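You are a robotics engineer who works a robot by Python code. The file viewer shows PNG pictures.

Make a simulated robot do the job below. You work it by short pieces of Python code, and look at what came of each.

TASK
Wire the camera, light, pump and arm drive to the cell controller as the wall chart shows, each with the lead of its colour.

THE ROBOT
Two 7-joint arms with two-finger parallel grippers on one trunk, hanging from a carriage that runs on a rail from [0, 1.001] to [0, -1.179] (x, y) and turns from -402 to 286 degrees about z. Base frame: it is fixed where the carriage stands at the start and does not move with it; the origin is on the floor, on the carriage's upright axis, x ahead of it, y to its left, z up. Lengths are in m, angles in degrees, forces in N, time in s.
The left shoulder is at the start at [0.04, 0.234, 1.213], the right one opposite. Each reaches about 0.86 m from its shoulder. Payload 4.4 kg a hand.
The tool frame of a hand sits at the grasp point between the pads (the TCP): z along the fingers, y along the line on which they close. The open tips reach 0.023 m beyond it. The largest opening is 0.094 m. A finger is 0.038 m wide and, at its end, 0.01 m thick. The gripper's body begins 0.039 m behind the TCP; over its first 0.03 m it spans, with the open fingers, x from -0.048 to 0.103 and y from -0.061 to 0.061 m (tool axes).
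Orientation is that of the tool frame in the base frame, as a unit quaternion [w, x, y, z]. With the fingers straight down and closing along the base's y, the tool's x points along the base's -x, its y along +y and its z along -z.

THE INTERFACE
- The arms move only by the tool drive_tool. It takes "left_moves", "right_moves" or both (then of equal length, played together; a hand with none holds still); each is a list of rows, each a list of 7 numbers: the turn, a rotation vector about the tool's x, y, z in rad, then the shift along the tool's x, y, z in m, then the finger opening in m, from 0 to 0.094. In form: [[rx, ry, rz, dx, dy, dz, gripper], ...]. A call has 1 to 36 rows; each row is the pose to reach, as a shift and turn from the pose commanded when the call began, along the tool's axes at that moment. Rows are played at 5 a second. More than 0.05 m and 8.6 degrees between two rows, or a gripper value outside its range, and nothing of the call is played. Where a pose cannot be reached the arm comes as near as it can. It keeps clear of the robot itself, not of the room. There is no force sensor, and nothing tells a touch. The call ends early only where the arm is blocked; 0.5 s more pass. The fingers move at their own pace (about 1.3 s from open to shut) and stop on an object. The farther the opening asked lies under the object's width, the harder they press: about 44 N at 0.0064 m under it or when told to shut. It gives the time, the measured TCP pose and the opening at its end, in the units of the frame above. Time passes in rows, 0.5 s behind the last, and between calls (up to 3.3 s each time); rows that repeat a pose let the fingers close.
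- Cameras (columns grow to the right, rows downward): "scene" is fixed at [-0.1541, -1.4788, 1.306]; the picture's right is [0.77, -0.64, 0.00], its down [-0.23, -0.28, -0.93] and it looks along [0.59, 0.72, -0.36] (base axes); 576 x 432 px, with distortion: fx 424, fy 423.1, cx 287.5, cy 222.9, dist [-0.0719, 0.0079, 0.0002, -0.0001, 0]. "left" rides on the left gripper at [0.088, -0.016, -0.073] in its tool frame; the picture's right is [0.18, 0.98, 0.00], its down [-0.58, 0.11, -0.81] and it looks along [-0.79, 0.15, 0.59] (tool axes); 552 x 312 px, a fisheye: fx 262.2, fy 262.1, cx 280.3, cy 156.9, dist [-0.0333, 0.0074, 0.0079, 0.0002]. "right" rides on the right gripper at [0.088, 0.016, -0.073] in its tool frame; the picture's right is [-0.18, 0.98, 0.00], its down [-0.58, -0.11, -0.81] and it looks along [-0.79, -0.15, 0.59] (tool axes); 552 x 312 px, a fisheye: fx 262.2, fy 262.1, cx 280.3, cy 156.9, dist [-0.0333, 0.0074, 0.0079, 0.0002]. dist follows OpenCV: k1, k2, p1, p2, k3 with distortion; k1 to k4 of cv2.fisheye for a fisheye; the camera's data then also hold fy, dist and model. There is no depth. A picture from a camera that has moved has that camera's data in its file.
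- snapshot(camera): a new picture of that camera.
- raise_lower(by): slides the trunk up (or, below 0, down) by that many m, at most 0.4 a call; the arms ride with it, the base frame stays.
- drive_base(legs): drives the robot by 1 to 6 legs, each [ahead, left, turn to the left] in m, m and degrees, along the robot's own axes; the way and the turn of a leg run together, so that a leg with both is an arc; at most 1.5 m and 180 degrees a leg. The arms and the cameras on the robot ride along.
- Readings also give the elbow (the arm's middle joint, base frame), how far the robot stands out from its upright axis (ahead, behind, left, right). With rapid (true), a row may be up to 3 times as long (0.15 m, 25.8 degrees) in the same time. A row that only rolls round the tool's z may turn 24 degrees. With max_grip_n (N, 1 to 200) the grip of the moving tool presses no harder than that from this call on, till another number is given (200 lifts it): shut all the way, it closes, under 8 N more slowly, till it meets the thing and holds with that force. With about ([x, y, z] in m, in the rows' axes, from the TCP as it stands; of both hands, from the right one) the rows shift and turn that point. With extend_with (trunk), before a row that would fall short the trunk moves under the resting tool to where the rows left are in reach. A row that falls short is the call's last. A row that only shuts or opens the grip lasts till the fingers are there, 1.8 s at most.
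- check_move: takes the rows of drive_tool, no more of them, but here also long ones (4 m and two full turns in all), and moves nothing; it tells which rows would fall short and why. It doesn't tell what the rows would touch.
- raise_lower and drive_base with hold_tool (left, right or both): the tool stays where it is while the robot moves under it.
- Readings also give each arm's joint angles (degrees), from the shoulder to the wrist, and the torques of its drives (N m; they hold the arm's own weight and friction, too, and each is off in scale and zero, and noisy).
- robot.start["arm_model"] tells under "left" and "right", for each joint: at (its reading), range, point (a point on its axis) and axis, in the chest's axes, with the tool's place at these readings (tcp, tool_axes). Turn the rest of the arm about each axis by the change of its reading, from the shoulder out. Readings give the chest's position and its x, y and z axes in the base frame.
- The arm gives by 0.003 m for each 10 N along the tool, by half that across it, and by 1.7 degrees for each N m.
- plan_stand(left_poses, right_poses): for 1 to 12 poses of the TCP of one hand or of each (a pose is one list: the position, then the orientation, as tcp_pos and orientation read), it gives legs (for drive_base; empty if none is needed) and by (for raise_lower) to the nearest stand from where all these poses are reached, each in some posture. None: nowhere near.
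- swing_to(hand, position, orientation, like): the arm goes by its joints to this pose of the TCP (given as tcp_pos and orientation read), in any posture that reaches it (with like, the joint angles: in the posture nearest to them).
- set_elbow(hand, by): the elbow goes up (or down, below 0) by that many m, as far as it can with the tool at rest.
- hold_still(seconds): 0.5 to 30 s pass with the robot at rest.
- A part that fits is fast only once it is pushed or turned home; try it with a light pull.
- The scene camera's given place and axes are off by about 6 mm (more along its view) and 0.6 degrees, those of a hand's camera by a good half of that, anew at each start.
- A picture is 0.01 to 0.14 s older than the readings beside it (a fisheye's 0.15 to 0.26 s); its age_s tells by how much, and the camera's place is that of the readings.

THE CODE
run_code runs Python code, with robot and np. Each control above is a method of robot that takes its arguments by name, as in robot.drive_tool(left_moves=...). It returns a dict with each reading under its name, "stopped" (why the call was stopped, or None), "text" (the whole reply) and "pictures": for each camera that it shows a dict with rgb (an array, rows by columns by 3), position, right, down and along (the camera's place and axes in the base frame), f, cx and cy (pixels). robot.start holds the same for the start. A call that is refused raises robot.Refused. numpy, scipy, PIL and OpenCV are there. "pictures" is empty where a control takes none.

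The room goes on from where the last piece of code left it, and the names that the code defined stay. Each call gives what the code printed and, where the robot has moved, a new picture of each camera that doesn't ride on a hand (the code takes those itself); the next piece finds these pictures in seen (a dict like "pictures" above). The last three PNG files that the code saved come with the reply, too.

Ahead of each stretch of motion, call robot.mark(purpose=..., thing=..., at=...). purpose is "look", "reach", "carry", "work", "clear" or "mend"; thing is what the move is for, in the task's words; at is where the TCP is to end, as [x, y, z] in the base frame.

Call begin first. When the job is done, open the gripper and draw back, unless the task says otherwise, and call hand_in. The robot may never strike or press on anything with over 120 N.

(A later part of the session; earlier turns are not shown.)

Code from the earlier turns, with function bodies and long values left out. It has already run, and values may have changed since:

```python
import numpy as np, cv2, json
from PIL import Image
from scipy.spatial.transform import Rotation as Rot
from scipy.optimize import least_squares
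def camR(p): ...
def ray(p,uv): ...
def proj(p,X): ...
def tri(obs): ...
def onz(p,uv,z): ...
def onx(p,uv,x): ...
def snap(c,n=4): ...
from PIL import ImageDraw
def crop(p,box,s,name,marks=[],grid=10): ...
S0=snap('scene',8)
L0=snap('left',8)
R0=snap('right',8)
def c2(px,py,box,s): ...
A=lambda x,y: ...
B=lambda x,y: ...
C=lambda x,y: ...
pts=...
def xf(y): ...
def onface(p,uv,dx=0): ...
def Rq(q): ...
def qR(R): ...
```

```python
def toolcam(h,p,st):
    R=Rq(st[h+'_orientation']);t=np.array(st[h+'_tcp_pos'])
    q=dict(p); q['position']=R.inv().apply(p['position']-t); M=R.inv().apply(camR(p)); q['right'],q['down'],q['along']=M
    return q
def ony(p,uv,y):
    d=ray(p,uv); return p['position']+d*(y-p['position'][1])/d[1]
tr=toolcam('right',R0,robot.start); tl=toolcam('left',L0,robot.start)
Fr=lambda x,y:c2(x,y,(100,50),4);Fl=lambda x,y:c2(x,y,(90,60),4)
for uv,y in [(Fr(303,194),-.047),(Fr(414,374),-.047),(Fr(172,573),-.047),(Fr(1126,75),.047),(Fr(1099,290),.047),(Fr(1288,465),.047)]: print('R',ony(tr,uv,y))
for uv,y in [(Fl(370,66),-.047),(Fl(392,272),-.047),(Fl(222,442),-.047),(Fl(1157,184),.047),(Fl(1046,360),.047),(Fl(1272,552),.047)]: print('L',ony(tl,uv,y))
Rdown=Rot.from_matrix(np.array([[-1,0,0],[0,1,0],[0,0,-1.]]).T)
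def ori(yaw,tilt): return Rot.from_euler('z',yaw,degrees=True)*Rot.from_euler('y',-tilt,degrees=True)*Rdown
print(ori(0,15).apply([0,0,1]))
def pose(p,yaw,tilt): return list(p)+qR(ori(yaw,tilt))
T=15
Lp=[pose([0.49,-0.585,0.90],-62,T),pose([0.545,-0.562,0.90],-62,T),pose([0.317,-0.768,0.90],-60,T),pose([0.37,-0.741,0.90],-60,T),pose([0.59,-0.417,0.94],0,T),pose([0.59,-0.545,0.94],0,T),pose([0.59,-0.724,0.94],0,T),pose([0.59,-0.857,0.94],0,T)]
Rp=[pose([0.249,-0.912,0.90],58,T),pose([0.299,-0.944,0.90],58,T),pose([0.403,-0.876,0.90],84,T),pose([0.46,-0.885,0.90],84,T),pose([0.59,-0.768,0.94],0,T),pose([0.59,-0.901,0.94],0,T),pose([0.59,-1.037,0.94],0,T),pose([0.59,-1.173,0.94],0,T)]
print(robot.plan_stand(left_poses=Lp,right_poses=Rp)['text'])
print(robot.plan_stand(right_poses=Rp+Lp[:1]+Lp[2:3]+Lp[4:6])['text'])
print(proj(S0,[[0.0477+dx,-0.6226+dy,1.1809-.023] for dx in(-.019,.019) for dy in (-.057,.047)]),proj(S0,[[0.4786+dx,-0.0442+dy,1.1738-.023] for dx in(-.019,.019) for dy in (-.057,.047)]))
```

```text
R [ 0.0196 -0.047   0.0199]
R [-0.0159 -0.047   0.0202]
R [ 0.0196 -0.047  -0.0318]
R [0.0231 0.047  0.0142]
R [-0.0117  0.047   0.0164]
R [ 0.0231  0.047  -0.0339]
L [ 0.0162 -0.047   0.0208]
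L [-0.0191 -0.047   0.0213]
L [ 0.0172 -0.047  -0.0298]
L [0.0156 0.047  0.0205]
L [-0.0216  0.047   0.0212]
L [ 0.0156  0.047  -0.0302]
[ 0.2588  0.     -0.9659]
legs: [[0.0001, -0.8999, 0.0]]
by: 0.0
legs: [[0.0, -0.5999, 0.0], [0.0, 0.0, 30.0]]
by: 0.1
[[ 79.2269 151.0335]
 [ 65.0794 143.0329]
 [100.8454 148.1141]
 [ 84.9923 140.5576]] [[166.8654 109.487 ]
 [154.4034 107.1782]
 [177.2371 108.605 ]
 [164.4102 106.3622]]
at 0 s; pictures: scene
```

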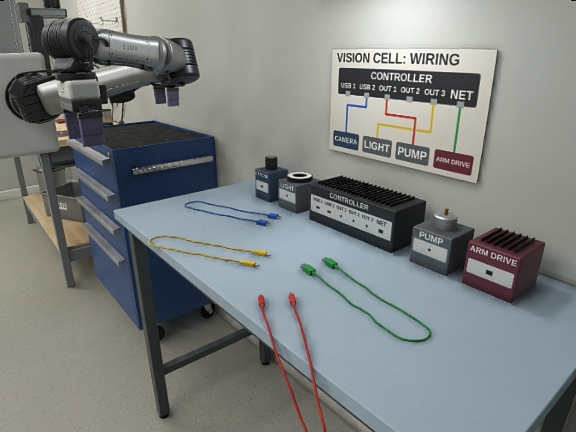

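```python
AM=robot.start['arm_model']
def fk(h,q,full=False):
    m=AM[h]; R=np.eye(3); t=np.zeros(3); P=[]
    for i in range(7):
        a=np.array(m['axis'][i]);a=a/np.linalg.norm(a);p=np.array(m['point'][i])
        P.append(R@p+t)
        Ri=Rot.from_rotvec(a*np.radians(q[i]-m['at'][i])).as_matrix()
        t=t+R@(p-Ri@p); R=R@Ri
    X=R@np.array(m['tcp'])+t; Rt=R@np.array(m['tool_axes']).T
    return (X,Rt,np.array(P)) if full else (X,Rt)
def ik(h,X,Rt,q0):
    rg=np.array(AM[h]['range']);mid=rg.mean(1);hw=(rg[:,1]-rg[:,0])/2
    def f(q):
        x,r=fk(h,q)
        return np.r_[(x-X)*1000,Rot.from_matrix(r@Rt.T).as_rotvec()*300,((q-mid)/hw)**3*1.0,(q-q0)*0.003]
    s=least_squares(f,np.clip(q0,rg[:,0]+.01,rg[:,1]-.01),bounds=(rg[:,0],rg[:,1]))
    return s.x,np.linalg.norm(s.fun[:6]),np.min(hw-abs(s.x-mid))
seq=[('b2',[0.545,-0.562,0.90],-62),('cam',[0.585,-0.417,0.936],0),('b1',[0.49,-0.585,0.90],-62),('usb2',[0.585,-0.724,0.936],0),('g2',[0.46,-0.885,0.90],84),('drive',[0.58,-1.173,0.936],0),('g1',[0.403,-0.876,0.90],84),('net',[0.585,-0.901,0.936],0),('y2',[0.37,-0.741,0.90],-60),('light',[0.585,-0.545,0.936],0),('y1',[0.317,-0.768,0.90],-60),('out3',[0.585,-0.857,0.936],0),('r1',[0.249,-0.912,0.90],58),('out1',[0.585,-0.768,0.936],0),('r2',[0.299,-0.944,0.90],58),('pump',[0.585,-1.037,0.936],0)]
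for cy,hd,cz in [(-0.6,30,1.313),(-0.6,30,1.213),(-0.55,40,1.26),(-0.6,20,1.26)]:
    print(cy,hd,cz);q=np.array(AM['right']['at']);Rc=Rot.from_euler('z',hd,degrees=True)
    for n,p,yaw in seq:
        X=Rc.inv().apply(np.array(p)-[0,cy,cz]);Rt=(Rc.inv()*ori(yaw,14)).as_matrix()
        q,e,m=ik('right',X,Rt,q)
        print('  ',n,np.round(q),round(e,1),round(m),np.round(Rc.apply(fk('right',q,True)[2][3])+[0,cy,cz],2))
```

```text
-0.6 30 1.313
   b2 [ 94. -23. 147. 101. 116.  26. 172.] 89.3 0 [ 0.39 -0.49  1.31]
   cam [ 93. -23. 147.  68.  67.  34. 172.] 80.1 0 [ 0.39 -0.49  1.31]
   b1 [ 94. -23. 147. 107. 115.  30. 172.] 90.7 0 [ 0.39 -0.49  1.31]
   usb2 [ 97. -14. 139. 110. 122.  39.  97.] 0.0 8 [ 0.43 -0.54  1.34]
   g2 [ 80.   4. 130. 117. 119.  76.  -6.] 0.0 17 [ 0.49 -0.65  1.23]
   drive [ 74.  39. 121.  75. 113.  68.  85.] 0.0 26 [ 0.5  -0.87  1.22]
   g1 [ 78.   4. 134. 125. 124.  78. -15.] 0.0 13 [ 0.49 -0.64  1.22]
   net [ 84.   1. 123. 107. 123.  61.  88.] 0.0 24 [ 0.49 -0.62  1.26]
   y2 [ 87. -23. 147. 133. 148.  46. 136.] 38.6 0 [ 0.39 -0.5   1.27]
   light [ 99. -23. 147.  93.  94.  29. 137.] 36.3 0 [ 0.39 -0.49  1.34]
   y1 [ 80. -23. 147. 140. 157.  58. 129.] 40.2 0 [ 0.38 -0.5   1.23]
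   out3 [ 86.  -5. 125. 109. 124.  58.  91.] 0.0 18 [ 0.47 -0.59  1.27]
   r1 [ 60.  13. 147. 138. 141.  99. -17.] 0.0 0 [ 0.46 -0.72  1.11]
   out1 [ 95. -11. 135. 111. 123.  45.  93.] 0.0 12 [ 0.45 -0.55  1.32]
   r2 [ 71.  24. 144. 132. 131.  85. -19.] 0.0 3 [ 0.5  -0.77  1.18]
   pump [ 79.  19. 119.  96. 119.  67.  83.] 0.0 28 [ 0.52 -0.74  1.23]
-0.6 30 1.213
   b2 [108. -23. 147. 112. 107.  31. 172.] 106.1 0 [ 0.38 -0.5   1.3 ]
   cam [105. -23. 147.  74.  63.  43. 172.] 100.0 0 [ 0.39 -0.5   1.28]
   b1 [109. -23. 147. 119. 106.  34. 172.] 104.3 0 [ 0.38 -0.5   1.3 ]
   usb2 [114. -13. 141. 118. 108.  36. 101.] 0.0 6 [ 0.42 -0.55  1.34]
   g2 [ 98.   7. 126. 127. 105.  70. -10.] 0.0 17 [ 0.51 -0.66  1.25]
   drive [ 98.  41. 113.  84.  96.  64.  82.] 0.0 34 [ 0.51 -0.88  1.24]
   g1 [ 97.   8. 128. 137. 110.  71. -21.] 0.0 7 [ 0.51 -0.67  1.24]
   net [100.   1. 119. 116. 110.  59.  87.] 0.0 24 [ 0.49 -0.63  1.26]
   y2 [104. -23. 147. 144. 137.  42. 136.] 36.5 0 [ 0.39 -0.5   1.27]
   light [113. -23. 147. 100.  83.  35. 143.] 49.9 0 [ 0.38 -0.5   1.32]
   y1 [ 97. -23. 147. 144. 142.  45. 134.] 63.5 0 [ 0.39 -0.49  1.23]
   out3 [102.  -4. 123. 118. 111.  55.  90.] 0.0 19 [ 0.47 -0.6   1.28]
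   r1 [138.  64. 115. 144. 124.  41. -63.] 38.2 0 [ 0.41 -1.04  1.31]
   out1 [112.  -9. 137. 119. 109.  40.  95.] 0.0 10 [ 0.44 -0.57  1.33]
   r2 [121.  49. 125. 144. 118.  51. -44.] 0.4 0 [ 0.48 -0.94  1.31]
   pump [ 99.  21. 115. 104. 104.  62.  80.] 0.0 32 [ 0.52 -0.75  1.25]
-0.55 40 1.26
   b2 [103. -19. 147. 118. 115.  25. 172.] 28.1 0 [ 0.39 -0.4   1.32]
   cam [107. -23. 147.  99.  87.  29. 150.] 24.6 0 [ 0.36 -0.38  1.34]
   b1 [102. -23. 147. 124. 118.  28. 172.] 6.7 0 [ 0.36 -0.38  1.31]
   usb2 [ 95.  -4. 125. 121. 122.  57.  91.] 0.0 19 [ 0.47 -0.46  1.27]
   g2 [ 93.  33. 129. 120. 105.  68. -20.] 0.0 18 [ 0.56 -0.68  1.25]
   drive [120.  71. 114.  69.  73.  48.  84.] 0.0 33 [ 0.48 -0.92  1.3 ]
   g1 [130.  58. 125. 128. 106.  33. -47.] 0.0 16 [ 0.51 -0.86  1.36]
   net [ 97.  25. 122. 112. 114.  58.  73.] 0.0 25 [ 0.55 -0.63  1.28]
   y2 [ 82. -15. 141. 144. 150.  59. 133.] 14.9 0 [ 0.41 -0.41  1.18]
   light [109. -15. 146. 115. 115.  30. 110.] 0.0 1 [ 0.4  -0.41  1.35]
   y1 [ 62. -22. 133. 144. 155.  73. 144.] 43.0 0 [ 0.34 -0.42  1.08]
   out3 [ 87.  13. 117. 115. 120.  69.  82.] 0.0 29 [ 0.53 -0.56  1.22]
   r1 [ 50.  36. 147. 137. 126. 107. -27.] 0.0 0 [ 0.49 -0.75  1.05]
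   out1 [ 92.   2. 122. 120. 122.  61.  87.] 0.0 24 [ 0.49 -0.49  1.26]
   r2 [128.  71. 109. 130. 109.  51. -42.] 0.0 14 [ 0.48 -0.93  1.31]
   pump [116.  52. 120.  95.  92.  43.  70.] 0.0 27 [ 0.53 -0.82  1.34]
-0.6 20 1.26
   b2 [ 99. -23. 147.  97. 105.  32. 172.] 154.3 0 [ 0.4  -0.56  1.29]
   cam [ 93. -23. 147.  51.  61.  45. 172.] 137.9 0 [ 0.4  -0.56  1.25]
   b1 [100. -23. 147. 104. 103.  36. 172.] 155.6 0 [ 0.4  -0.56  1.3 ]
   usb2 [108. -21. 147. 107. 106.  32. 107.] 0.0 0 [ 0.4  -0.58  1.35]
   g2 [ 94.  -5. 132. 119. 108.  66.  -3.] 0.0 15 [ 0.47 -0.67  1.27]
   drive [ 84.  26. 114.  78. 106.  68.  89.] 0.0 33 [ 0.48 -0.87  1.21]
   g1 [ 94.  -5. 135. 128. 115.  67. -14.] 0.0 12 [ 0.47 -0.67  1.26]
   net [ 98.  -8. 128. 107. 111.  51.  91.] 0.0 15 [ 0.46 -0.66  1.29]
   y2 [100. -23. 147. 135. 135.  44. 132.] 80.4 0 [ 0.4  -0.56  1.29]
   light [101. -23. 147.  76.  68.  39. 159.] 96.0 0 [ 0.4  -0.56  1.3 ]
   y1 [ 94. -23. 147. 144. 147.  54. 121.] 71.4 0 [ 0.4  -0.56  1.26]
   out3 [101. -11. 133. 108. 111.  46.  94.] 0.0 12 [ 0.45 -0.63  1.31]
   r1 [ 76.   8. 140. 144. 132.  89. -22.] 9.6 0 [ 0.47 -0.75  1.15]
   out1 [108. -16. 145. 109. 108.  33. 100.] 0.0 2 [ 0.42 -0.6   1.35]
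   r2 [ 85.  12. 136. 139. 125.  79. -18.] 0.0 5 [ 0.49 -0.78  1.21]
   pump [ 88.   7. 116.  97. 111.  65.  89.] 0.0 30 [ 0.49 -0.75  1.23]
at 0 s; pictures: none, as the robot has not moved
```

```python
def evalstand(h,cy,hd,cz,q0,names=None,show=True):
    q=np.array(q0,float);Rc=Rot.from_euler('z',hd,degrees=True);out=[]
    for n,p,yaw in seq:
        if names and n not in names: continue
        X=Rc.inv().apply(np.array(p)-[0,cy,cz]);Rt=(Rc.inv()*ori(yaw,14)).as_matrix()
        q,e,m=ik(h,X,Rt,q)
        if show: print('  ',n,np.round(q),round(e,1),round(m),np.round(Rc.apply(fk(h,q,True)[2][3])+[0,cy,cz],2))
        out.append(m if e<1 else -e)
    return np.round(out)
qn=[80,20,-70,90,80,-80,80]
for cy,hd,cz in [(-0.6,0,1.213),(-0.6,20,1.213),(-0.65,30,1.213),(-0.6,30,1.13),(-0.6,20,1.28)]:
    print('R natural',cy,hd,cz,evalstand('right',cy,hd,cz,qn,show=False))
print();evalstand('right',-0.62,25,1.213,qn)
for cy in (-0.75,-0.85):
    print(cy);evalstand('left',cy,0,1.213,AM['left']['at'],['b1','b2','cam','usb2','y1','y2','light','out3'])
    evalstand('right',cy,0,1.213,qn,['g1','g2','drive','net','r1','r2','pump','out1'])
    print();evalstand('right',cy+.3,0,1.213,AM['right']['at'],['g1','g2','drive','net','r1','r2','pump','out1'])
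```

```text
R natural -0.6 0 1.213 [ 26.   6.  25.  39.  34.  46.  23.  41.  17.  28.   7.  41. -10.  40.   7.  44.]
R natural -0.6 20 1.213 [ 22.  35.  13.  33.  21.  50.  11.  34.   3.  35. -29.  32. -40.   6.   0.  44.]
R natural -0.65 30 1.213 [ 16.  35.   7.  28.  14.  37.   4.  26.   0.  33. -41.  25. -67.  26. -30.  35.]
R natural -0.6 30 1.13 [ 15.  33.   6.  23.  12.  32.   2.  25. -49.  29. -98.  23. -76.  22. -32.   8.]
R natural -0.6 20 1.28 [25. 34. 18. 38. 27. 56. 18. 39. 11. 36.  3. 37.  1. 37.  8. 49.]

   b2 [ 76.  34. -96.  97.  70. -91. 153.] 0.0 19 [ 0.5  -0.84  1.13]
   cam [ 81.  17. -95.  78.  69. -80.  89.] 0.0 35 [ 0.5  -0.74  1.15]
   b1 [ 74.  37. -96. 110.  68. -93. 162.] 0.0 10 [ 0.5  -0.87  1.12]
   usb2 [ 71.  63. -87. 114.  63. -78.  79.] 0.0 30 [ 0.44 -1.03  1.15]
   g2 [ 36.  96. -70. 127.  79. -48. -27.] 0.0 17 [ 0.3  -1.15  1.23]
   drive [ 42. 104. -77.  87. 103. -43.   6.] 0.0 43 [ 0.26 -1.17  1.26]
   g1 [ 23. 100. -64. 136.  68. -42. -15.] 0.0 8 [ 0.29 -1.16  1.25]
   net [ 36.  86. -54. 114.  67. -67.  57.] 0.0 30 [ 0.33 -1.13  1.18]
   y2 [  49.   60.  -81.  143.   53. -103.  166.] 0.0 1 [ 0.42 -1.03  1.08]
   light [ 79.  37. -93.  98.  65. -81.  90.] 0.0 34 [ 0.5  -0.86  1.15]
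   y1 [  19.   55.  -53.  144.   44. -115.  156.] 37.4 0 [ 0.34 -1.04  1.  ]
   out3 [ 43.  80. -58. 115.  64. -73.  62.] 0.0 29 [ 0.36 -1.11  1.16]
   r1 [-39. 115. -54. 144. -39. -32. 104.] 51.9 0 [ 0.37 -1.09  1.31]
   out1 [-56. 129.  21. 115.  74. -42.  89.] 0.0 10 [ 0.45 -0.98  1.32]
   r2 [-17. 118. -64. 144. -18. -22.  86.] 12.3 0 [ 0.33 -1.1   1.35]
   pump [ 18. 102. -50. 104.  84. -45.  37.] 0.0 40 [ 0.3  -1.15  1.27]
-0.75
   b2 [ 66.  43. -81.  97.  74. -71.  -8.] 0.0 44 [ 0.31 -0.28  1.1 ]
   cam [ 70.  53. -81.  93.  69. -73.  41.] 0.0 42 [ 0.28 -0.24  1.13]
   b1 [ 66.  45. -85. 109.  70. -70.   2.] 0.0 35 [ 0.3  -0.27  1.1 ]
   usb2 [ 78.  17. -93.  85.  66. -78.  71.] 0.0 37 [ 0.4  -0.44  1.14]
   y2 [ 70.  25. -98. 122.  58. -75.  40.] 0.0 22 [ 0.37 -0.38  1.09]
   light [ 76.  40. -88.  95.  67. -75.  57.] 0.0 40 [ 0.34 -0.3   1.14]
   y1 [  71.   20. -101.  127.   54.  -78.   51.] 0.0 17 [ 0.38 -0.42  1.09]
   out3 [ 78.  -3. -92.  66.  66. -79.  72.] 0.0 20 [ 0.4  -0.57  1.13]
   g2 [ 67.  43. -87. 111.  73. -71. -16.] 0.0 33 [ 0.31 -1.22  1.1 ]
   drive [ 67.  60. -77.  88.  72. -71.  29.] 0.0 44 [ 0.24 -1.29  1.14]
   g1 [ 65.  45. -88. 122.  68. -72.  -7.] 0.0 22 [ 0.3  -1.23  1.09]
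   net [ 76.  34. -90.  93.  66. -77.  62.] 0.0 38 [ 0.36 -1.17  1.14]
   r1 [ 100.   33. -147.  144.   35.  -48.   71.] 30.2 0 [ 0.36 -1.17  1.24]
   out1 [ 81.  16. -96.  84.  69. -76.  72.] 0.0 39 [ 0.4  -1.06  1.15]
   r2 [ 54.  61. -87. 143.  51. -74.  26.] 0.0 1 [ 0.21 -1.3   1.09]
   pump [ 72.  49. -83.  94.  67. -75.  47.] 0.0 40 [ 0.3  -1.25  1.13]

   g2 [ 97.  -8. 125.  99.  90.  69.   7.] 0.0 15 [ 0.41 -0.66  1.24]
   drive [ 77.  39.  97.  10. 104.  71. 127.] 6.3 8 [ 0.31 -0.94  1.15]
   g1 [ 67.  30. 103.   2. 102.  97.  59.] 217.5 0 [ 0.32 -0.9   1.09]
   net [ 95. -11. 118.  84.  96.  59. 104.] 0.0 12 [ 0.41 -0.64  1.23]
   r1 [ 97.   5. 126. 130. 105.  71. -15.] 0.0 14 [ 0.41 -0.74  1.24]
   out1 [109. -19. 141.  93.  87.  40. 110.] 0.0 4 [ 0.39 -0.58  1.31]
   r2 [ 98.   5. 124. 120. 101.  70.  -3.] 0.0 23 [ 0.41 -0.74  1.24]
   pump [ 87.   6. 107.  64. 100.  69. 106.] 0.0 29 [ 0.41 -0.75  1.18]
-0.85
   b2 [ 63.  53. -77.  95.  78. -70. -21.] 0.0 45 [ 0.27 -0.34  1.11]
   cam [ 67.  60. -75.  86.  73. -71.  27.] 0.0 44 [ 0.24 -0.31  1.14]
   b1 [ 62.  57. -79. 108.  74. -69. -12.] 0.0 36 [ 0.25 -0.32  1.11]
   usb2 [ 77.  31. -90.  92.  66. -77.  65.] 0.0 38 [ 0.37 -0.45  1.14]
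   y2 [ 65.  43. -92. 129.  57. -75.  29.] 0.0 15 [ 0.31 -0.38  1.09]
   light [ 72.  51. -83.  94.  68. -74.  45.] 0.0 41 [ 0.29 -0.35  1.14]
   y1 [ 65.  38. -96. 136.  51. -79.  40.] 0.0 8 [ 0.32 -0.41  1.08]
   out3 [ 79.  12. -93.  81.  66. -78.  72.] 0.0 35 [ 0.4  -0.57  1.14]
   g2 [ 70.  28. -90. 106.  71. -72.  -6.] 0.0 38 [ 0.36 -1.24  1.09]
   drive [ 71.  53. -82.  94.  68. -73.  43.] 0.0 42 [ 0.28 -1.36  1.14]
   g1 [ 69.  29. -93. 116.  67. -73.   4.] 0.0 28 [ 0.36 -1.24  1.09]
   net [ 78.  21. -93.  87.  66. -78.  70.] 0.0 37 [ 0.39 -1.19  1.14]
   r1 [  66.   31. -105.  144.   44.  -84.   58.] 0.0 0 [ 0.34 -1.25  1.07]
   out1 [ 78.   1. -92.  70.  66. -79.  72.] 0.0 24 [ 0.41 -1.06  1.13]
   r2 [ 64.  40. -98. 140.  49. -79.  44.] 0.0 4 [ 0.31 -1.3   1.08]
   pump [ 76.  38. -89.  95.  66. -76.  59.] 0.0 39 [ 0.34 -1.29  1.14]

   g2 [107. -15. 140. 108.  89.  56.  10.] 0.0 7 [ 0.4  -0.71  1.3 ]
   drive [ 86.  12. 106.  57.  99.  70. 107.] 0.0 35 [ 0.4  -0.89  1.18]
   g1 [110. -14. 144. 119.  95.  52.  -1.] 0.0 3 [ 0.39 -0.71  1.31]
   net [107. -17. 137.  92.  88.  44. 107.] 0.0 6 [ 0.4  -0.69  1.3 ]
   r1 [102.  -5. 138. 142. 117.  66. -18.] 0.0 2 [ 0.41 -0.77  1.27]
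   out1 [110. -23. 147.  90.  80.  39. 122.] 36.9 0 [ 0.38 -0.65  1.31]
   r2 [103.  -5. 135. 132. 110.  64.  -7.] 0.0 12 [ 0.41 -0.77  1.28]
   pump [ 93.  -7. 115.  80.  97.  62. 103.] 0.0 16 [ 0.42 -0.77  1.22]
at 0 s; pictures: none, as the robot has not moved
```

```python
for cy,hd,cz in [(-0.55,0,1.30),(-0.6,0,1.30),(-0.6,10,1.30),(-0.55,10,1.30),(-0.58,5,1.32),(-0.58,0,1.27)]:
    print(cy,hd,cz,evalstand('right',cy,hd,cz,qn,show=False))
evalstand('right',-0.58,5,1.31,qn)
for uv in [(76,290),(95,215),(110,160),(150,10)]: print('floor',onz(R0,uv,0))
print('cabinet',tri([(S0,(213.5,136.5)),(L0,(518,190))]))
print('red loop',[onz(R0,uv,0.873) for uv in [(72,92),(85,76)]])
print('blue loop',onz(S0,(184.5,205),.88),'yellow loop',onz(S0,(148,242),.88),'green loop',onz(S0,(423,338),.88))
```

```text
-0.55 0 1.3 [28. 13. 24. 43. 44. 45. 34. 47. 20. 34. 14. 46. 12. 42. 21. 51.]
-0.6 0 1.3 [24.  1. 24. 42. 42. 52. 31. 45. 18. 26. 15. 45.  9. 41. 17. 50.]
-0.6 10 1.3 [26. 19. 23. 42. 35. 58. 25. 46. 16. 38. 11. 46.  5. 41. 13. 54.]
-0.55 10 1.3 [26. 28. 23. 44. 38. 56. 28. 49. 17. 38.  9. 48. 10. 43. 18. 56.]
-0.58 5 1.32 [28. 14. 23. 43. 41. 56. 31. 47. 18. 35. 15. 47. 11. 42. 19. 54.]
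-0.58 0 1.27 [27.  8. 24. 41. 40. 50. 29. 44. 18. 30. 12. 44.  6. 40. 15. 48.]
   b2 [ 62.  10. -90.  73.  55. -88. 134.] 0.0 27 [ 0.39 -0.82  1.14]
   cam [ 66.  -9. -88.  50.  55. -74.  68.] 0.0 14 [ 0.39 -0.69  1.16]
   b1 [ 60.  16. -90.  88.  52. -92. 142.] 0.0 23 [ 0.38 -0.86  1.12]
   usb2 [ 63.  37. -85.  90.  56. -72.  63.] 0.0 43 [ 0.36 -0.98  1.17]
   g2 [ 43.  64. -72. 104.  74. -60. -42.] 0.0 40 [ 0.22 -1.12  1.18]
   drive [ 45.  64. -56.  59.  79. -60.  -4.] 0.0 55 [ 0.23 -1.12  1.19]
   g1 [ 33.  68. -66. 114.  68. -60. -36.] 0.0 30 [ 0.19 -1.14  1.18]
   net [ 52.  54. -69.  90.  59. -68.  42.] 0.0 47 [ 0.28 -1.08  1.17]
   y2 [ 43.  43. -82. 122.  40. -98. 142.] 0.0 17 [ 0.28 -1.02  1.1 ]
   light [ 66.  13. -88.  75.  54. -76.  72.] 0.0 36 [ 0.4  -0.83  1.16]
   y1 [  34.   48.  -79.  130.   34. -100.  143.] 0.0 14 [ 0.24 -1.05  1.09]
   out3 [ 56.  51. -76.  92.  58. -69.  48.] 0.0 46 [ 0.3  -1.06  1.17]
   r1 [ 13.  86. -71. 134.  36. -43.  13.] 0.0 10 [ 0.12 -1.18  1.26]
   out1 [ 58.  42. -78.  92.  54. -73.  57.] 0.0 42 [ 0.34 -1.01  1.16]
   r2 [ 19.  86. -69. 127.  52. -41.  -1.] 0.0 17 [ 0.12 -1.18  1.26]
   pump [ 47.  62. -62.  80.  68. -62.  22.] 0.0 53 [ 0.24 -1.11  1.18]
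floor [-67.4464  90.4013   0.    ]
floor [ 2.6601 -4.2105  0.    ]
floor [ 1.3799 -2.5651  0.    ]
floor [ 0.2423 -1.3478  0.    ]
cabinet (array([ 0.4007, -0.294 ,  1.1923]), [array([-38.6, -34.7]), array([-663.1, -147.3])])
red loop [array([ 0.1364, -1.1212,  0.873 ]), array([ 0.1143, -1.0485,  0.873 ])]
blue loop [ 0.3945 -0.3115  0.88  ] yellow loop [ 0.1911 -0.5148  0.88  ] green loop [ 0.3822 -1.18    0.88  ]
at 0 s; pictures: none, as the robot has not moved
```

```python
VIEWS={}
ST=robot.start
def rec(name,cams=('right',),n=6,st=None):
    st=st or ST
    for c in cams:
        p=snap(c,n)
        if c!='scene':
            p['tcp']=np.array(st[c+'_tcp_pos']);p['R']=Rq(st[c+'_orientation']);p['open']=st[c+'_opening']
            t=toolcam(c,p,st); print(name,c,'cam in tool',t['position'],t['along'])
        p['cam']=c
        VIEWS[name+'_'+c[0]]=p
for k,p,c in (('s0_r',R0,'right'),('s0_l',L0,'left'),('s0_s',S0,'scene')):
    p['cam']=c;VIEWS[k]=p
    if c!='scene': p['tcp']=np.array(ST[c+'_tcp_pos']);p['R']=Rq(ST[c+'_orientation']);p['open']=ST[c+'_opening']
robot.mark(purpose='reach',thing='blue lead',at=[0.545,-0.562,0.90])
ST=robot.raise_lower(by=0.09); print(ST['text'])
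rec('s1',('right','left'))
ST=robot.drive_base(legs=[[0,-0.53,0]]); print(ST['text'])
rec('s2',('right','left'))
crop(VIEWS['s2_r'],(0,0,552,312),3,'a.png',grid=50);crop(VIEWS['s2_l'],(0,0,552,312),3,'b.png',grid=50)
```

```text
t: 1.6
left_tcp_pos: [0.478, -0.0433, 1.2637]
left_orientation: [0.0, 0.0, 1.0, -0.001]
left_opening: 0.094
left_joint angles: [85.6, 6.1, -64.4, 91.7, 86.1, -115.2, 83.8]
left_joint torques: [16.67, -1.7, 7.21, 1.87, 0.18, -0.03, 0.07]
left_elbow: [0.418, 0.245, 1.2866]
right_tcp_pos: [0.0483, -0.6218, 1.2701]
right_orientation: [0.001, 0.0, 1.0, 0.0]
right_opening: 0.0944
right_joint angles: [103.6, 32.7, 68.1, 119.4, 72.8, 96.6, 24.7]
right_joint torques: [9.08, -3.24, -8.33, -1.7, 0.05, 0.07, -0.1]
right_elbow: [0.3276, -0.4609, 1.3842]
trunk travel left (down, up): [-0.44, 0.33]
robot x, y, heading: [-0.0002, 0.0016, -0.2]
stands out: [0.526, 0.094, 0.315, 0.684]
chest position: [0.0002, -0.0001, 1.3027]
chest axes: [[1.0, 0.0, -0.0002], [0.0, 1.0, 0.0001], [0.0002, -0.0001, 1.0]]
s1 right cam in tool [ 0.0869  0.0164 -0.0717] [-0.7917 -0.1474  0.5929]
s1 left cam in tool [ 0.0876 -0.0163 -0.0722] [-0.793   0.1488  0.5907]
t: 4.8
left_tcp_pos: [0.4769, -0.5706, 1.2645]
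left_orientation: [0.0, 0.002, 1.0, 0.0]
left_opening: 0.094
left_joint angles: [85.7, 6.0, -64.3, 91.7, 86.1, -115.3, 83.8]
left_joint torques: [16.19, -1.03, 7.08, 1.74, 0.13, 0.16, 0.06]
left_elbow: [0.4152, -0.28, 1.2882]
right_tcp_pos: [0.0457, -1.1485, 1.2696]
right_orientation: [0.0, 0.002, 1.0, 0.0]
right_opening: 0.0944
right_joint angles: [103.7, 32.7, 68.0, 119.4, 72.8, 96.7, 24.7]
right_joint torques: [8.41, -3.34, -8.12, -1.18, 0.22, -0.09, -0.13]
right_elbow: [0.3257, -0.988, 1.388]
trunk travel left (down, up): [-0.44, 0.33]
robot x, y, heading: [0.0024, -0.5279, -0.4]
stands out: [0.526, 0.094, 0.315, 0.683]
chest position: [0.0008, -0.5254, 1.3026]
chest axes: [[1.0, -0.003, 0.0], [0.003, 1.0, 0.0003], [0.0, -0.0003, 1.0]]
s2 right cam in tool [ 0.087   0.0172 -0.0733] [-0.7927 -0.1478  0.5914]
s2 left cam in tool [ 0.085  -0.0161 -0.0722] [-0.7925  0.1485  0.5915]
at 5 s; pictures: scene, a.png, b.png
```

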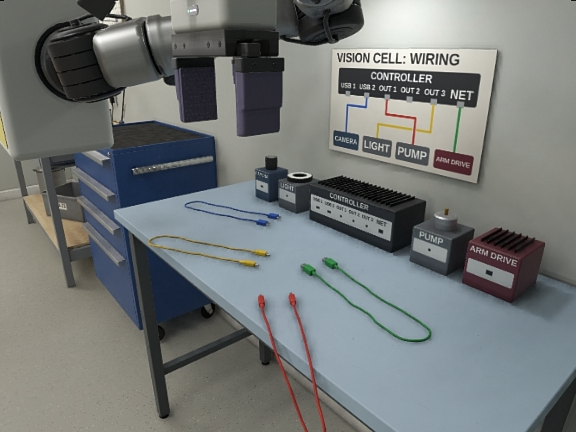

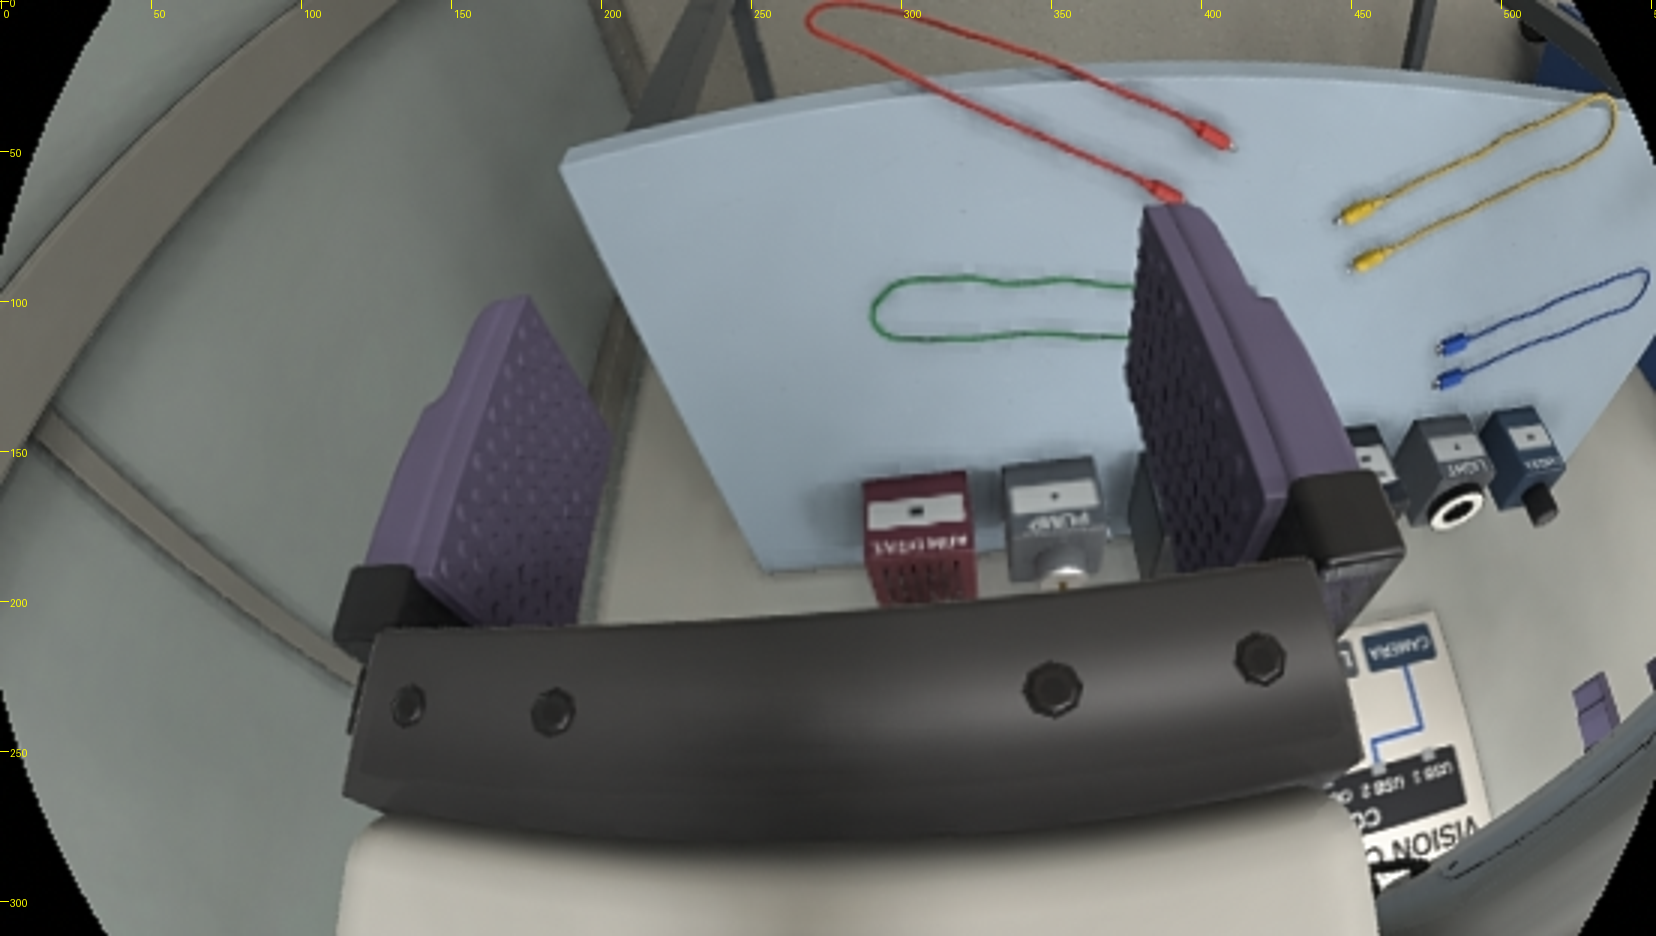

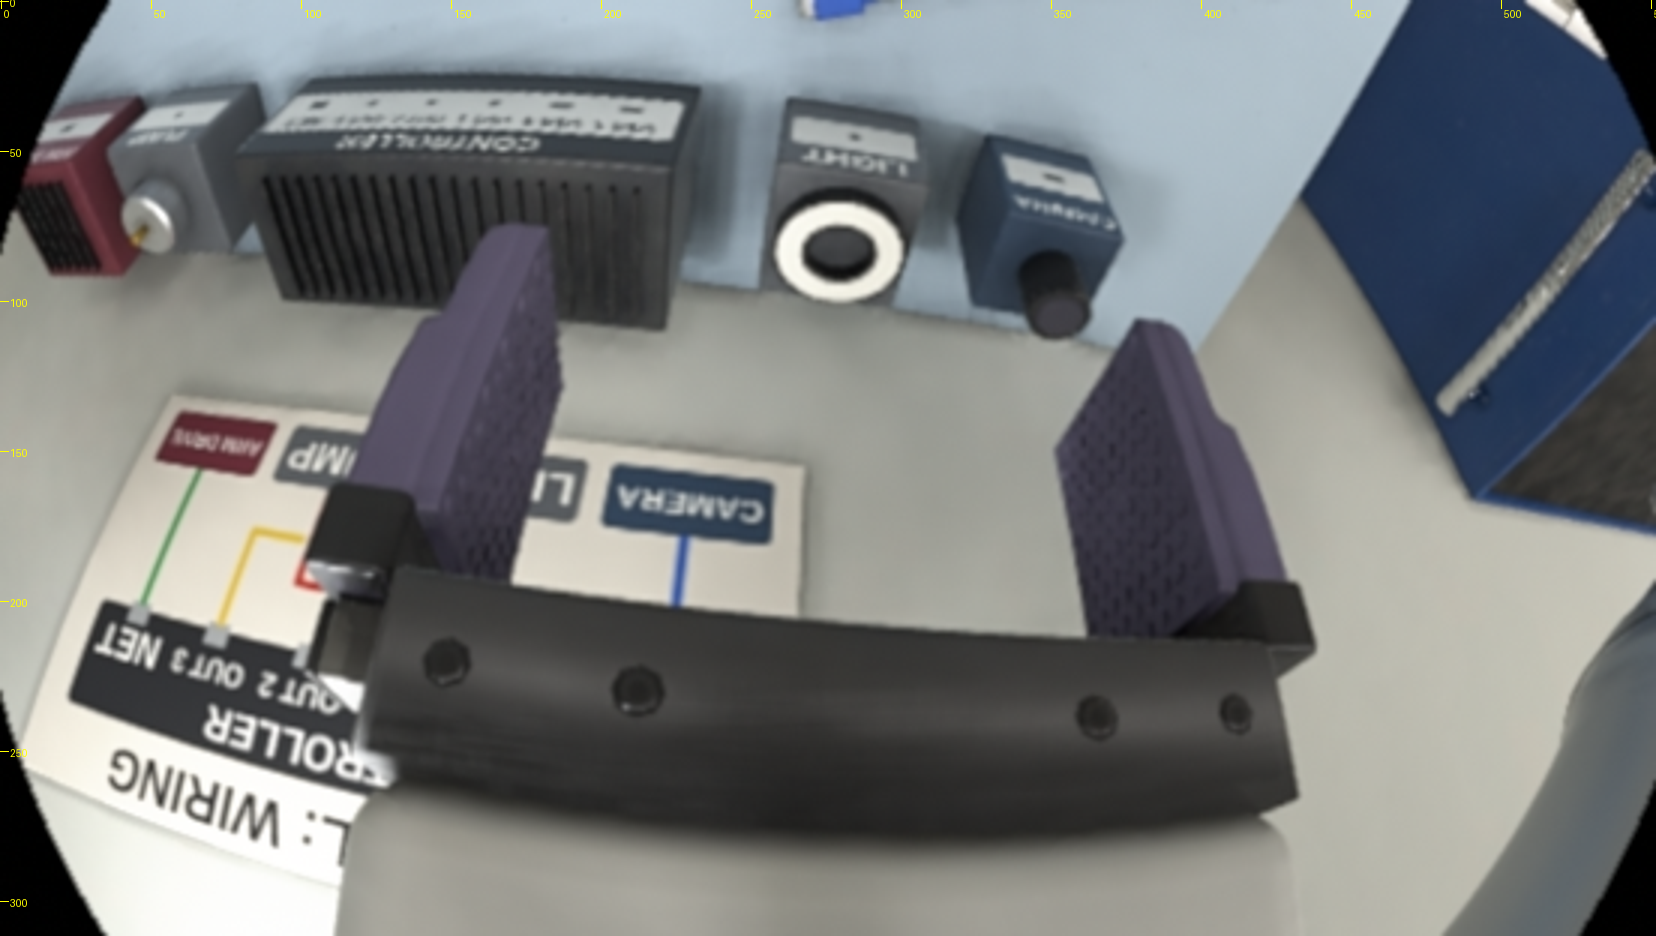

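```python
CH=np.array(ST['chest position'])
def ikb(h,p,R,q0): return ik(h,np.array(p)-CH,R.as_matrix(),np.array(q0,float))
print('left park',ikb('left',[0.53,-0.24,1.02],ori(-80,15),ST['left_joint angles']))
q0=np.array(ST['right_joint angles'])
tgt=[0.47,-0.50,1.10]
for seed in ([65,5,-90,80,55,-90,134],[65,5,-90,80,-125,90,-46]):
    q1,e,m=ikb('right',tgt,ori(-55,3),seed);print(np.round(q1),e,m)
    for s in np.linspace(0,1,11):
        X,Rt,P=fk('right',q0+(q1-q0)*s,True);print('  ',np.round(X+CH,2),np.round(Rt[:,2],2),np.round(P[3]+CH,2),np.round(P[5]+CH,2))
for cz in (1.30,): print(evalstand('right',-0.527,0,cz,[65,5,-90,80,-125,90,-46]))
```

```text
left park (array([ 66.7202,  54.9371, -77.9763,  98.2885,  85.3607, -72.9884, -39.2461]), np.float64(0.0006372589017532471), np.float64(42.01159142735597))
[  93.   13. -100.   99.   89.  -83.  142.] 0.002216804015794035 30.484284808565945
   [ 0.05 -1.15  1.27] [ 0.  0. -1.] [ 0.33 -0.99  1.38] [ 0.05 -1.15  1.43]
   [ 0.01 -1.17  1.39] [-0.43 -0.38 -0.82] [ 0.34 -0.97  1.39] [ 0.08 -1.11  1.53]
   [ 0.   -1.15  1.55] [-0.73 -0.6  -0.34] [ 0.35 -0.95  1.39] [ 0.12 -1.05  1.6 ]
   [ 0.05 -1.06  1.7 ] [-0.8  -0.54  0.24] [ 0.36 -0.94  1.39] [ 0.18 -0.98  1.66]
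   [ 0.13 -0.92  1.8 ] [-0.67 -0.22  0.71] [ 0.37 -0.92  1.39] [ 0.24 -0.88  1.69]
   [ 0.24 -0.74  1.82] [-0.4   0.26  0.88] [ 0.38 -0.9   1.38] [ 0.3  -0.78  1.68]
   [ 0.34 -0.57  1.75] [-0.1   0.72  0.68] [ 0.39 -0.88  1.37] [ 0.36 -0.69  1.64]
   [ 0.42 -0.45  1.6 ] [0.11 0.97 0.2 ] [ 0.4  -0.86  1.36] [ 0.4  -0.61  1.57]
   [ 0.47 -0.4   1.42] [ 0.19  0.91 -0.38] [ 0.41 -0.84  1.35] [ 0.44 -0.54  1.48]
   [ 0.48 -0.42  1.24] [ 0.14  0.52 -0.84] [ 0.41 -0.82  1.33] [ 0.46 -0.5   1.37]
   [ 0.47 -0.5   1.1 ] [ 0.03 -0.04 -1.  ] [ 0.41 -0.81  1.32] [ 0.47 -0.49  1.26]
[  95.   12. -103.   99.  -89.   80.  -39.] 0.0009879461848159288 34.92478843768056
   [ 0.05 -1.15  1.27] [ 0.  0. -1.] [ 0.33 -0.99  1.38] [ 0.05 -1.15  1.43]
   [ 0.03 -1.11  1.37] [-0.32 -0.   -0.95] [ 0.34 -0.97  1.39] [ 0.08 -1.11  1.53]
   [ 0.03 -1.05  1.48] [-0.58  0.03 -0.81] [ 0.35 -0.95  1.39] [ 0.12 -1.05  1.61]
   [ 0.05 -0.95  1.56] [-0.75  0.12 -0.65] [ 0.36 -0.94  1.4 ] [ 0.17 -0.97  1.66]
   [ 0.1  -0.84  1.61] [-0.82  0.25 -0.51] [ 0.37 -0.91  1.39] [ 0.24 -0.88  1.69]
   [ 0.17 -0.71  1.61] [-0.79  0.4  -0.46] [ 0.38 -0.89  1.39] [ 0.3  -0.78  1.68]
   [ 0.24 -0.6   1.56] [-0.69  0.51 -0.52] [ 0.39 -0.87  1.38] [ 0.35 -0.68  1.64]
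   [ 0.31 -0.51  1.47] [-0.54  0.53 -0.65] [ 0.4  -0.85  1.37] [ 0.4  -0.6   1.57]
   [ 0.37 -0.46  1.35] [-0.36  0.43 -0.82] [ 0.4  -0.84  1.36] [ 0.43 -0.53  1.48]
   [ 0.43 -0.46  1.22] [-0.17  0.23 -0.96] [ 0.41 -0.82  1.34] [ 0.45 -0.5   1.37]
   [ 0.47 -0.5   1.1 ] [ 0.03 -0.04 -1.  ] [ 0.41 -0.81  1.33] [ 0.47 -0.49  1.26]
   b2 [  73.   10. -105.   76. -113.   78.  -45.] 0.0 33 [ 0.4  -0.8   1.18]
   cam [  73.   -6. -101.   57. -113.   69. -109.] 0.0 17 [ 0.39 -0.69  1.19]
   b1 [  74.   16. -108.   91. -116.   79.  -36.] 0.0 36 [ 0.39 -0.84  1.19]
   usb2 [  75.   36. -100.   88. -115.   63. -119.] 0.0 47 [ 0.35 -0.96  1.21]
   g2 [  94.   51. -147.  109. -133.   25. -172.] 91.7 0 [ 0.29 -1.04  1.29]
   drive [  77.   63. -107.   62.  -90.   46. -172.] 56.3 0 [ 0.23 -1.08  1.25]
   g1 [  93.   55. -147.  116. -135.   30. -172.] 74.4 0 [ 0.27 -1.06  1.29]
   net [  73.   53.  -98.   84. -108.   56. -142.] 0.0 30 [ 0.28 -1.04  1.22]
   y2 [  65.   46. -105.  122. -132.   84.  -34.] 0.0 22 [ 0.29 -1.01  1.17]
   light [  75.   13. -102.   77. -115.   67. -108.] 0.0 36 [ 0.4  -0.82  1.2 ]
   y1 [  59.   53. -104.  130. -139.   86.  -33.] 0.0 14 [ 0.25 -1.04  1.16]
   out3 [  72.   49.  -96.   86. -111.   59. -136.] 0.0 36 [ 0.29 -1.03  1.21]
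   r1 [  91.   84. -147.  130. -138.   37. -172.] 14.3 0 [ 0.09 -1.13  1.27]
   out1 [  74.   41. -100.   88. -114.   61. -124.] 0.0 47 [ 0.33 -0.98  1.21]
   r2 [  93.   79. -147.  123. -133.   34. -172.] 34.7 0 [ 0.13 -1.13  1.28]
   pump [  69.   59.  -93.   69.  -96.   54. -167.] 0.0 5 [ 0.25 -1.07  1.22]
[ 33.  17.  36.  47. -92. -56. -74.  30.  22.  36.  14.  36. -14.  47. -35.   5.]
at 5 s; pictures: none, as the robot has not moved
```

```python
from scipy.spatial.transform import Slerp
from scipy.interpolate import PchipInterpolator
CMD={}
def sync(h): CMD[h]=[np.array(ST[h+'_tcp_pos']),Rq(ST[h+'_orientation']),min(ST[h+'_opening'],0.094)]
sync('left');sync('right')
def ypt(R):
    M=(R*Rdown.inv()).as_euler('ZYX',degrees=True); return np.array([M[0],-M[1],M[2]])
def ori3(a): return Rot.from_euler('ZYX',[a[0],-a[1],a[2]],degrees=True)*Rdown
def plan(h,wps,v=0.035,w=7.0,nmin=2,grip=None,ease=True):
    # wps: list of (pos,(yaw,tilt[,roll])); smooth path through them
    p0,R0_,g0=CMD[h]
    K=[np.r_[p0,ypt(R0_)]]+[np.r_[p,list(a)+[0]*(3-len(a))] for p,a in wps]
    K=np.array(K,float)
    seg=np.maximum(np.linalg.norm(np.diff(K[:,:3],axis=0),axis=1)/v,np.linalg.norm(np.diff(K[:,3:],axis=0),axis=1)/w)+1e-6
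    s=np.r_[0,np.cumsum(seg)]
    f=PchipInterpolator(s,K) if len(K)>2 else (lambda u:K[0]+np.outer(u/s[-1],K[1]-K[0]))
    n=max(nmin,int(np.ceil(s[-1]*(1.2 if ease else 1))))
    while True:
        u=np.arange(1,n+1)/n
        if ease:
            a=0.2; u=np.where(u<a,u*u/(2*a*(1-a)),np.where(u>1-a,1-(1-u)**2/(2*a*(1-a)),(u-a/2)/(1-a)))
        Q=f(u*s[-1]); Rs=[ori3(q[3:]) for q in Q]
        dp=np.linalg.norm(np.diff(np.vstack([p0,Q[:,:3]]),axis=0),axis=1).max()
        dr=max(np.degrees((a_.inv()*b_).magnitude()) for a_,b_ in zip([R0_]+Rs[:-1],Rs))
        if dp<0.049 and dr<8.4: break
        n+=1
    g=g0 if grip is None else grip
    rows=[list((R0_.inv()*R).as_rotvec())+list(R0_.inv().apply(q[:3]-p0))+[g] for q,R in zip(Q,Rs)]
    return [[float(x) for x in r] for r in rows],[Q[-1,:3],Rs[-1],g]
def brief(h='right'):
    print('t',ST['t'],'stopped',ST['stopped'],'tcp',ST[h+'_tcp_pos'],'ypr',np.round(ypt(Rq(ST[h+'_orientation'])),2),'open',ST[h+'_opening'],'err mm',np.round((np.array(ST[h+'_tcp_pos'])-CMD[h][0])*1000,1))
    print('  q',ST[h+'_joint angles'],'tau',ST[h+'_joint torques'],'elbow',ST[h+'_elbow'],'chest',ST['chest position'])
LOG=[]
def go(h,wps,check=False,kw={},**k):
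    global ST
    rows,end=plan(h,wps,**k)
    if check:
        print(len(rows),'rows;',robot.check_move(**{h+'_moves':rows})['text']);return
    ST=robot.drive_tool(**{h+'_moves':rows},**kw); CMD[h]=end; LOG.append((ST,list(end)))
    if ST['stopped']: print(ST['text'])
    brief(h)
go('left',[([0.49,-0.36,1.2],(-40,8)),([0.53,-0.24,1.03],(-80,15))],check=True)
```

```text
15 rows; every row is in reach
at 5 s; pictures: scene
```

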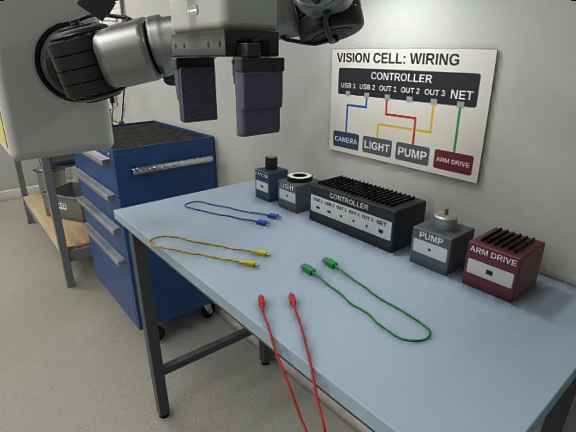

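```python
robot.mark(purpose='clear',thing='left hand, out of the way of the blue lead',at=[0.53,-0.24,1.03])
go('left',[([0.49,-0.36,1.2],(-40,8)),([0.53,-0.24,1.03],(-80,15))])
rec('s3',('left',))
robot.mark(purpose='reach',thing='blue lead',at=[0.545,-0.562,0.90])
try:
    ST=robot.swing_to(hand='right',position=[0.47,-0.49,1.08],orientation=[float(x) for x in qR(ori(-55,0))],like=[72,12,-92,90,62,-92,135])
    CMD['right']=[np.array([0.47,-0.49,1.08]),ori(-55,0),0.094]
    print(ST['text']); brief()
    rec('s4',('right','left','scene'))
    crop(VIEWS['s4_r'],(0,0,552,312),3,'a.png',grid=50)
except robot.Refused as e: print('refused',e)
crop(VIEWS['s3_l'],(0,0,552,312),3,'b.png',grid=50)
```

```text
t 8.2 stopped None tcp [0.5317, -0.241, 1.0286] ypr [-79.69  14.94   0.04] open 0.094 err mm [ 1.7 -1.  -1.4]
  q [69.3, 55.3, -80.2, 98.5, 86.7, -72.7, -38.7] tau [13.5, 2.91, 8.15, 2.17, 0.28, 0.22, -0.03] elbow [0.2695, -0.0027, 1.2221] chest [-0.0014, -0.5266, 1.3013]
s3 left cam in tool [ 0.0889 -0.0162 -0.0727] [-0.7919  0.148   0.5925]
t: 18.6
left_tcp_pos: [0.5318, -0.2415, 1.029]
left_orientation: [0.099, 0.636, 0.761, -0.084]
left_opening: 0.094
left_joint angles: [69.5, 55.3, -80.4, 98.5, 86.8, -72.6, -38.7]
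left_joint torques: [13.72, 3.06, 7.07, 2.8, 0.3, 0.28, 0.05]
left_elbow: [0.2679, -0.004, 1.2262]
right_tcp_pos: [0.4698, -0.4911, 1.0802]
right_orientation: [-0.002, 0.463, 0.886, 0.001]
right_opening: 0.0944
right_joint angles: [73.2, 11.7, -79.4, 97.0, 74.5, -98.6, 137.6]
right_joint torques: [20.52, -0.88, 8.23, 2.64, 0.18, 0.05, -0.16]
right_elbow: [0.3984, -0.8061, 1.2019]
trunk travel left (down, up): [-0.44, 0.33]
robot x, y, heading: [0.0024, -0.5284, -0.4]
stands out: [0.594, 0.094, 0.6, 0.342]
chest position: [-0.0013, -0.5267, 1.3015]
chest axes: [[1.0, -0.0031, 0.0], [0.0031, 1.0, 0.0], [0.0, 0.0, 1.0]]
t 18.6 stopped None tcp [0.4698, -0.4911, 1.0802] ypr [-55.18  -0.26  -0.  ] open 0.0944 err mm [-0.2 -1.1  0.2]
  q [73.2, 11.7, -79.4, 97.0, 74.5, -98.6, 137.6] tau [20.52, -0.88, 8.23, 2.64, 0.18, 0.05, -0.16] elbow [0.3984, -0.8061, 1.2019] chest [-0.0013, -0.5267, 1.3015]
s4 right cam in tool [ 0.0877  0.0174 -0.072 ] [-0.7926 -0.1478  0.5917]
s4 left cam in tool [ 0.089  -0.0164 -0.0726] [-0.7925  0.1498  0.5912]
at 19 s; pictures: scene, a.png, b.png
```

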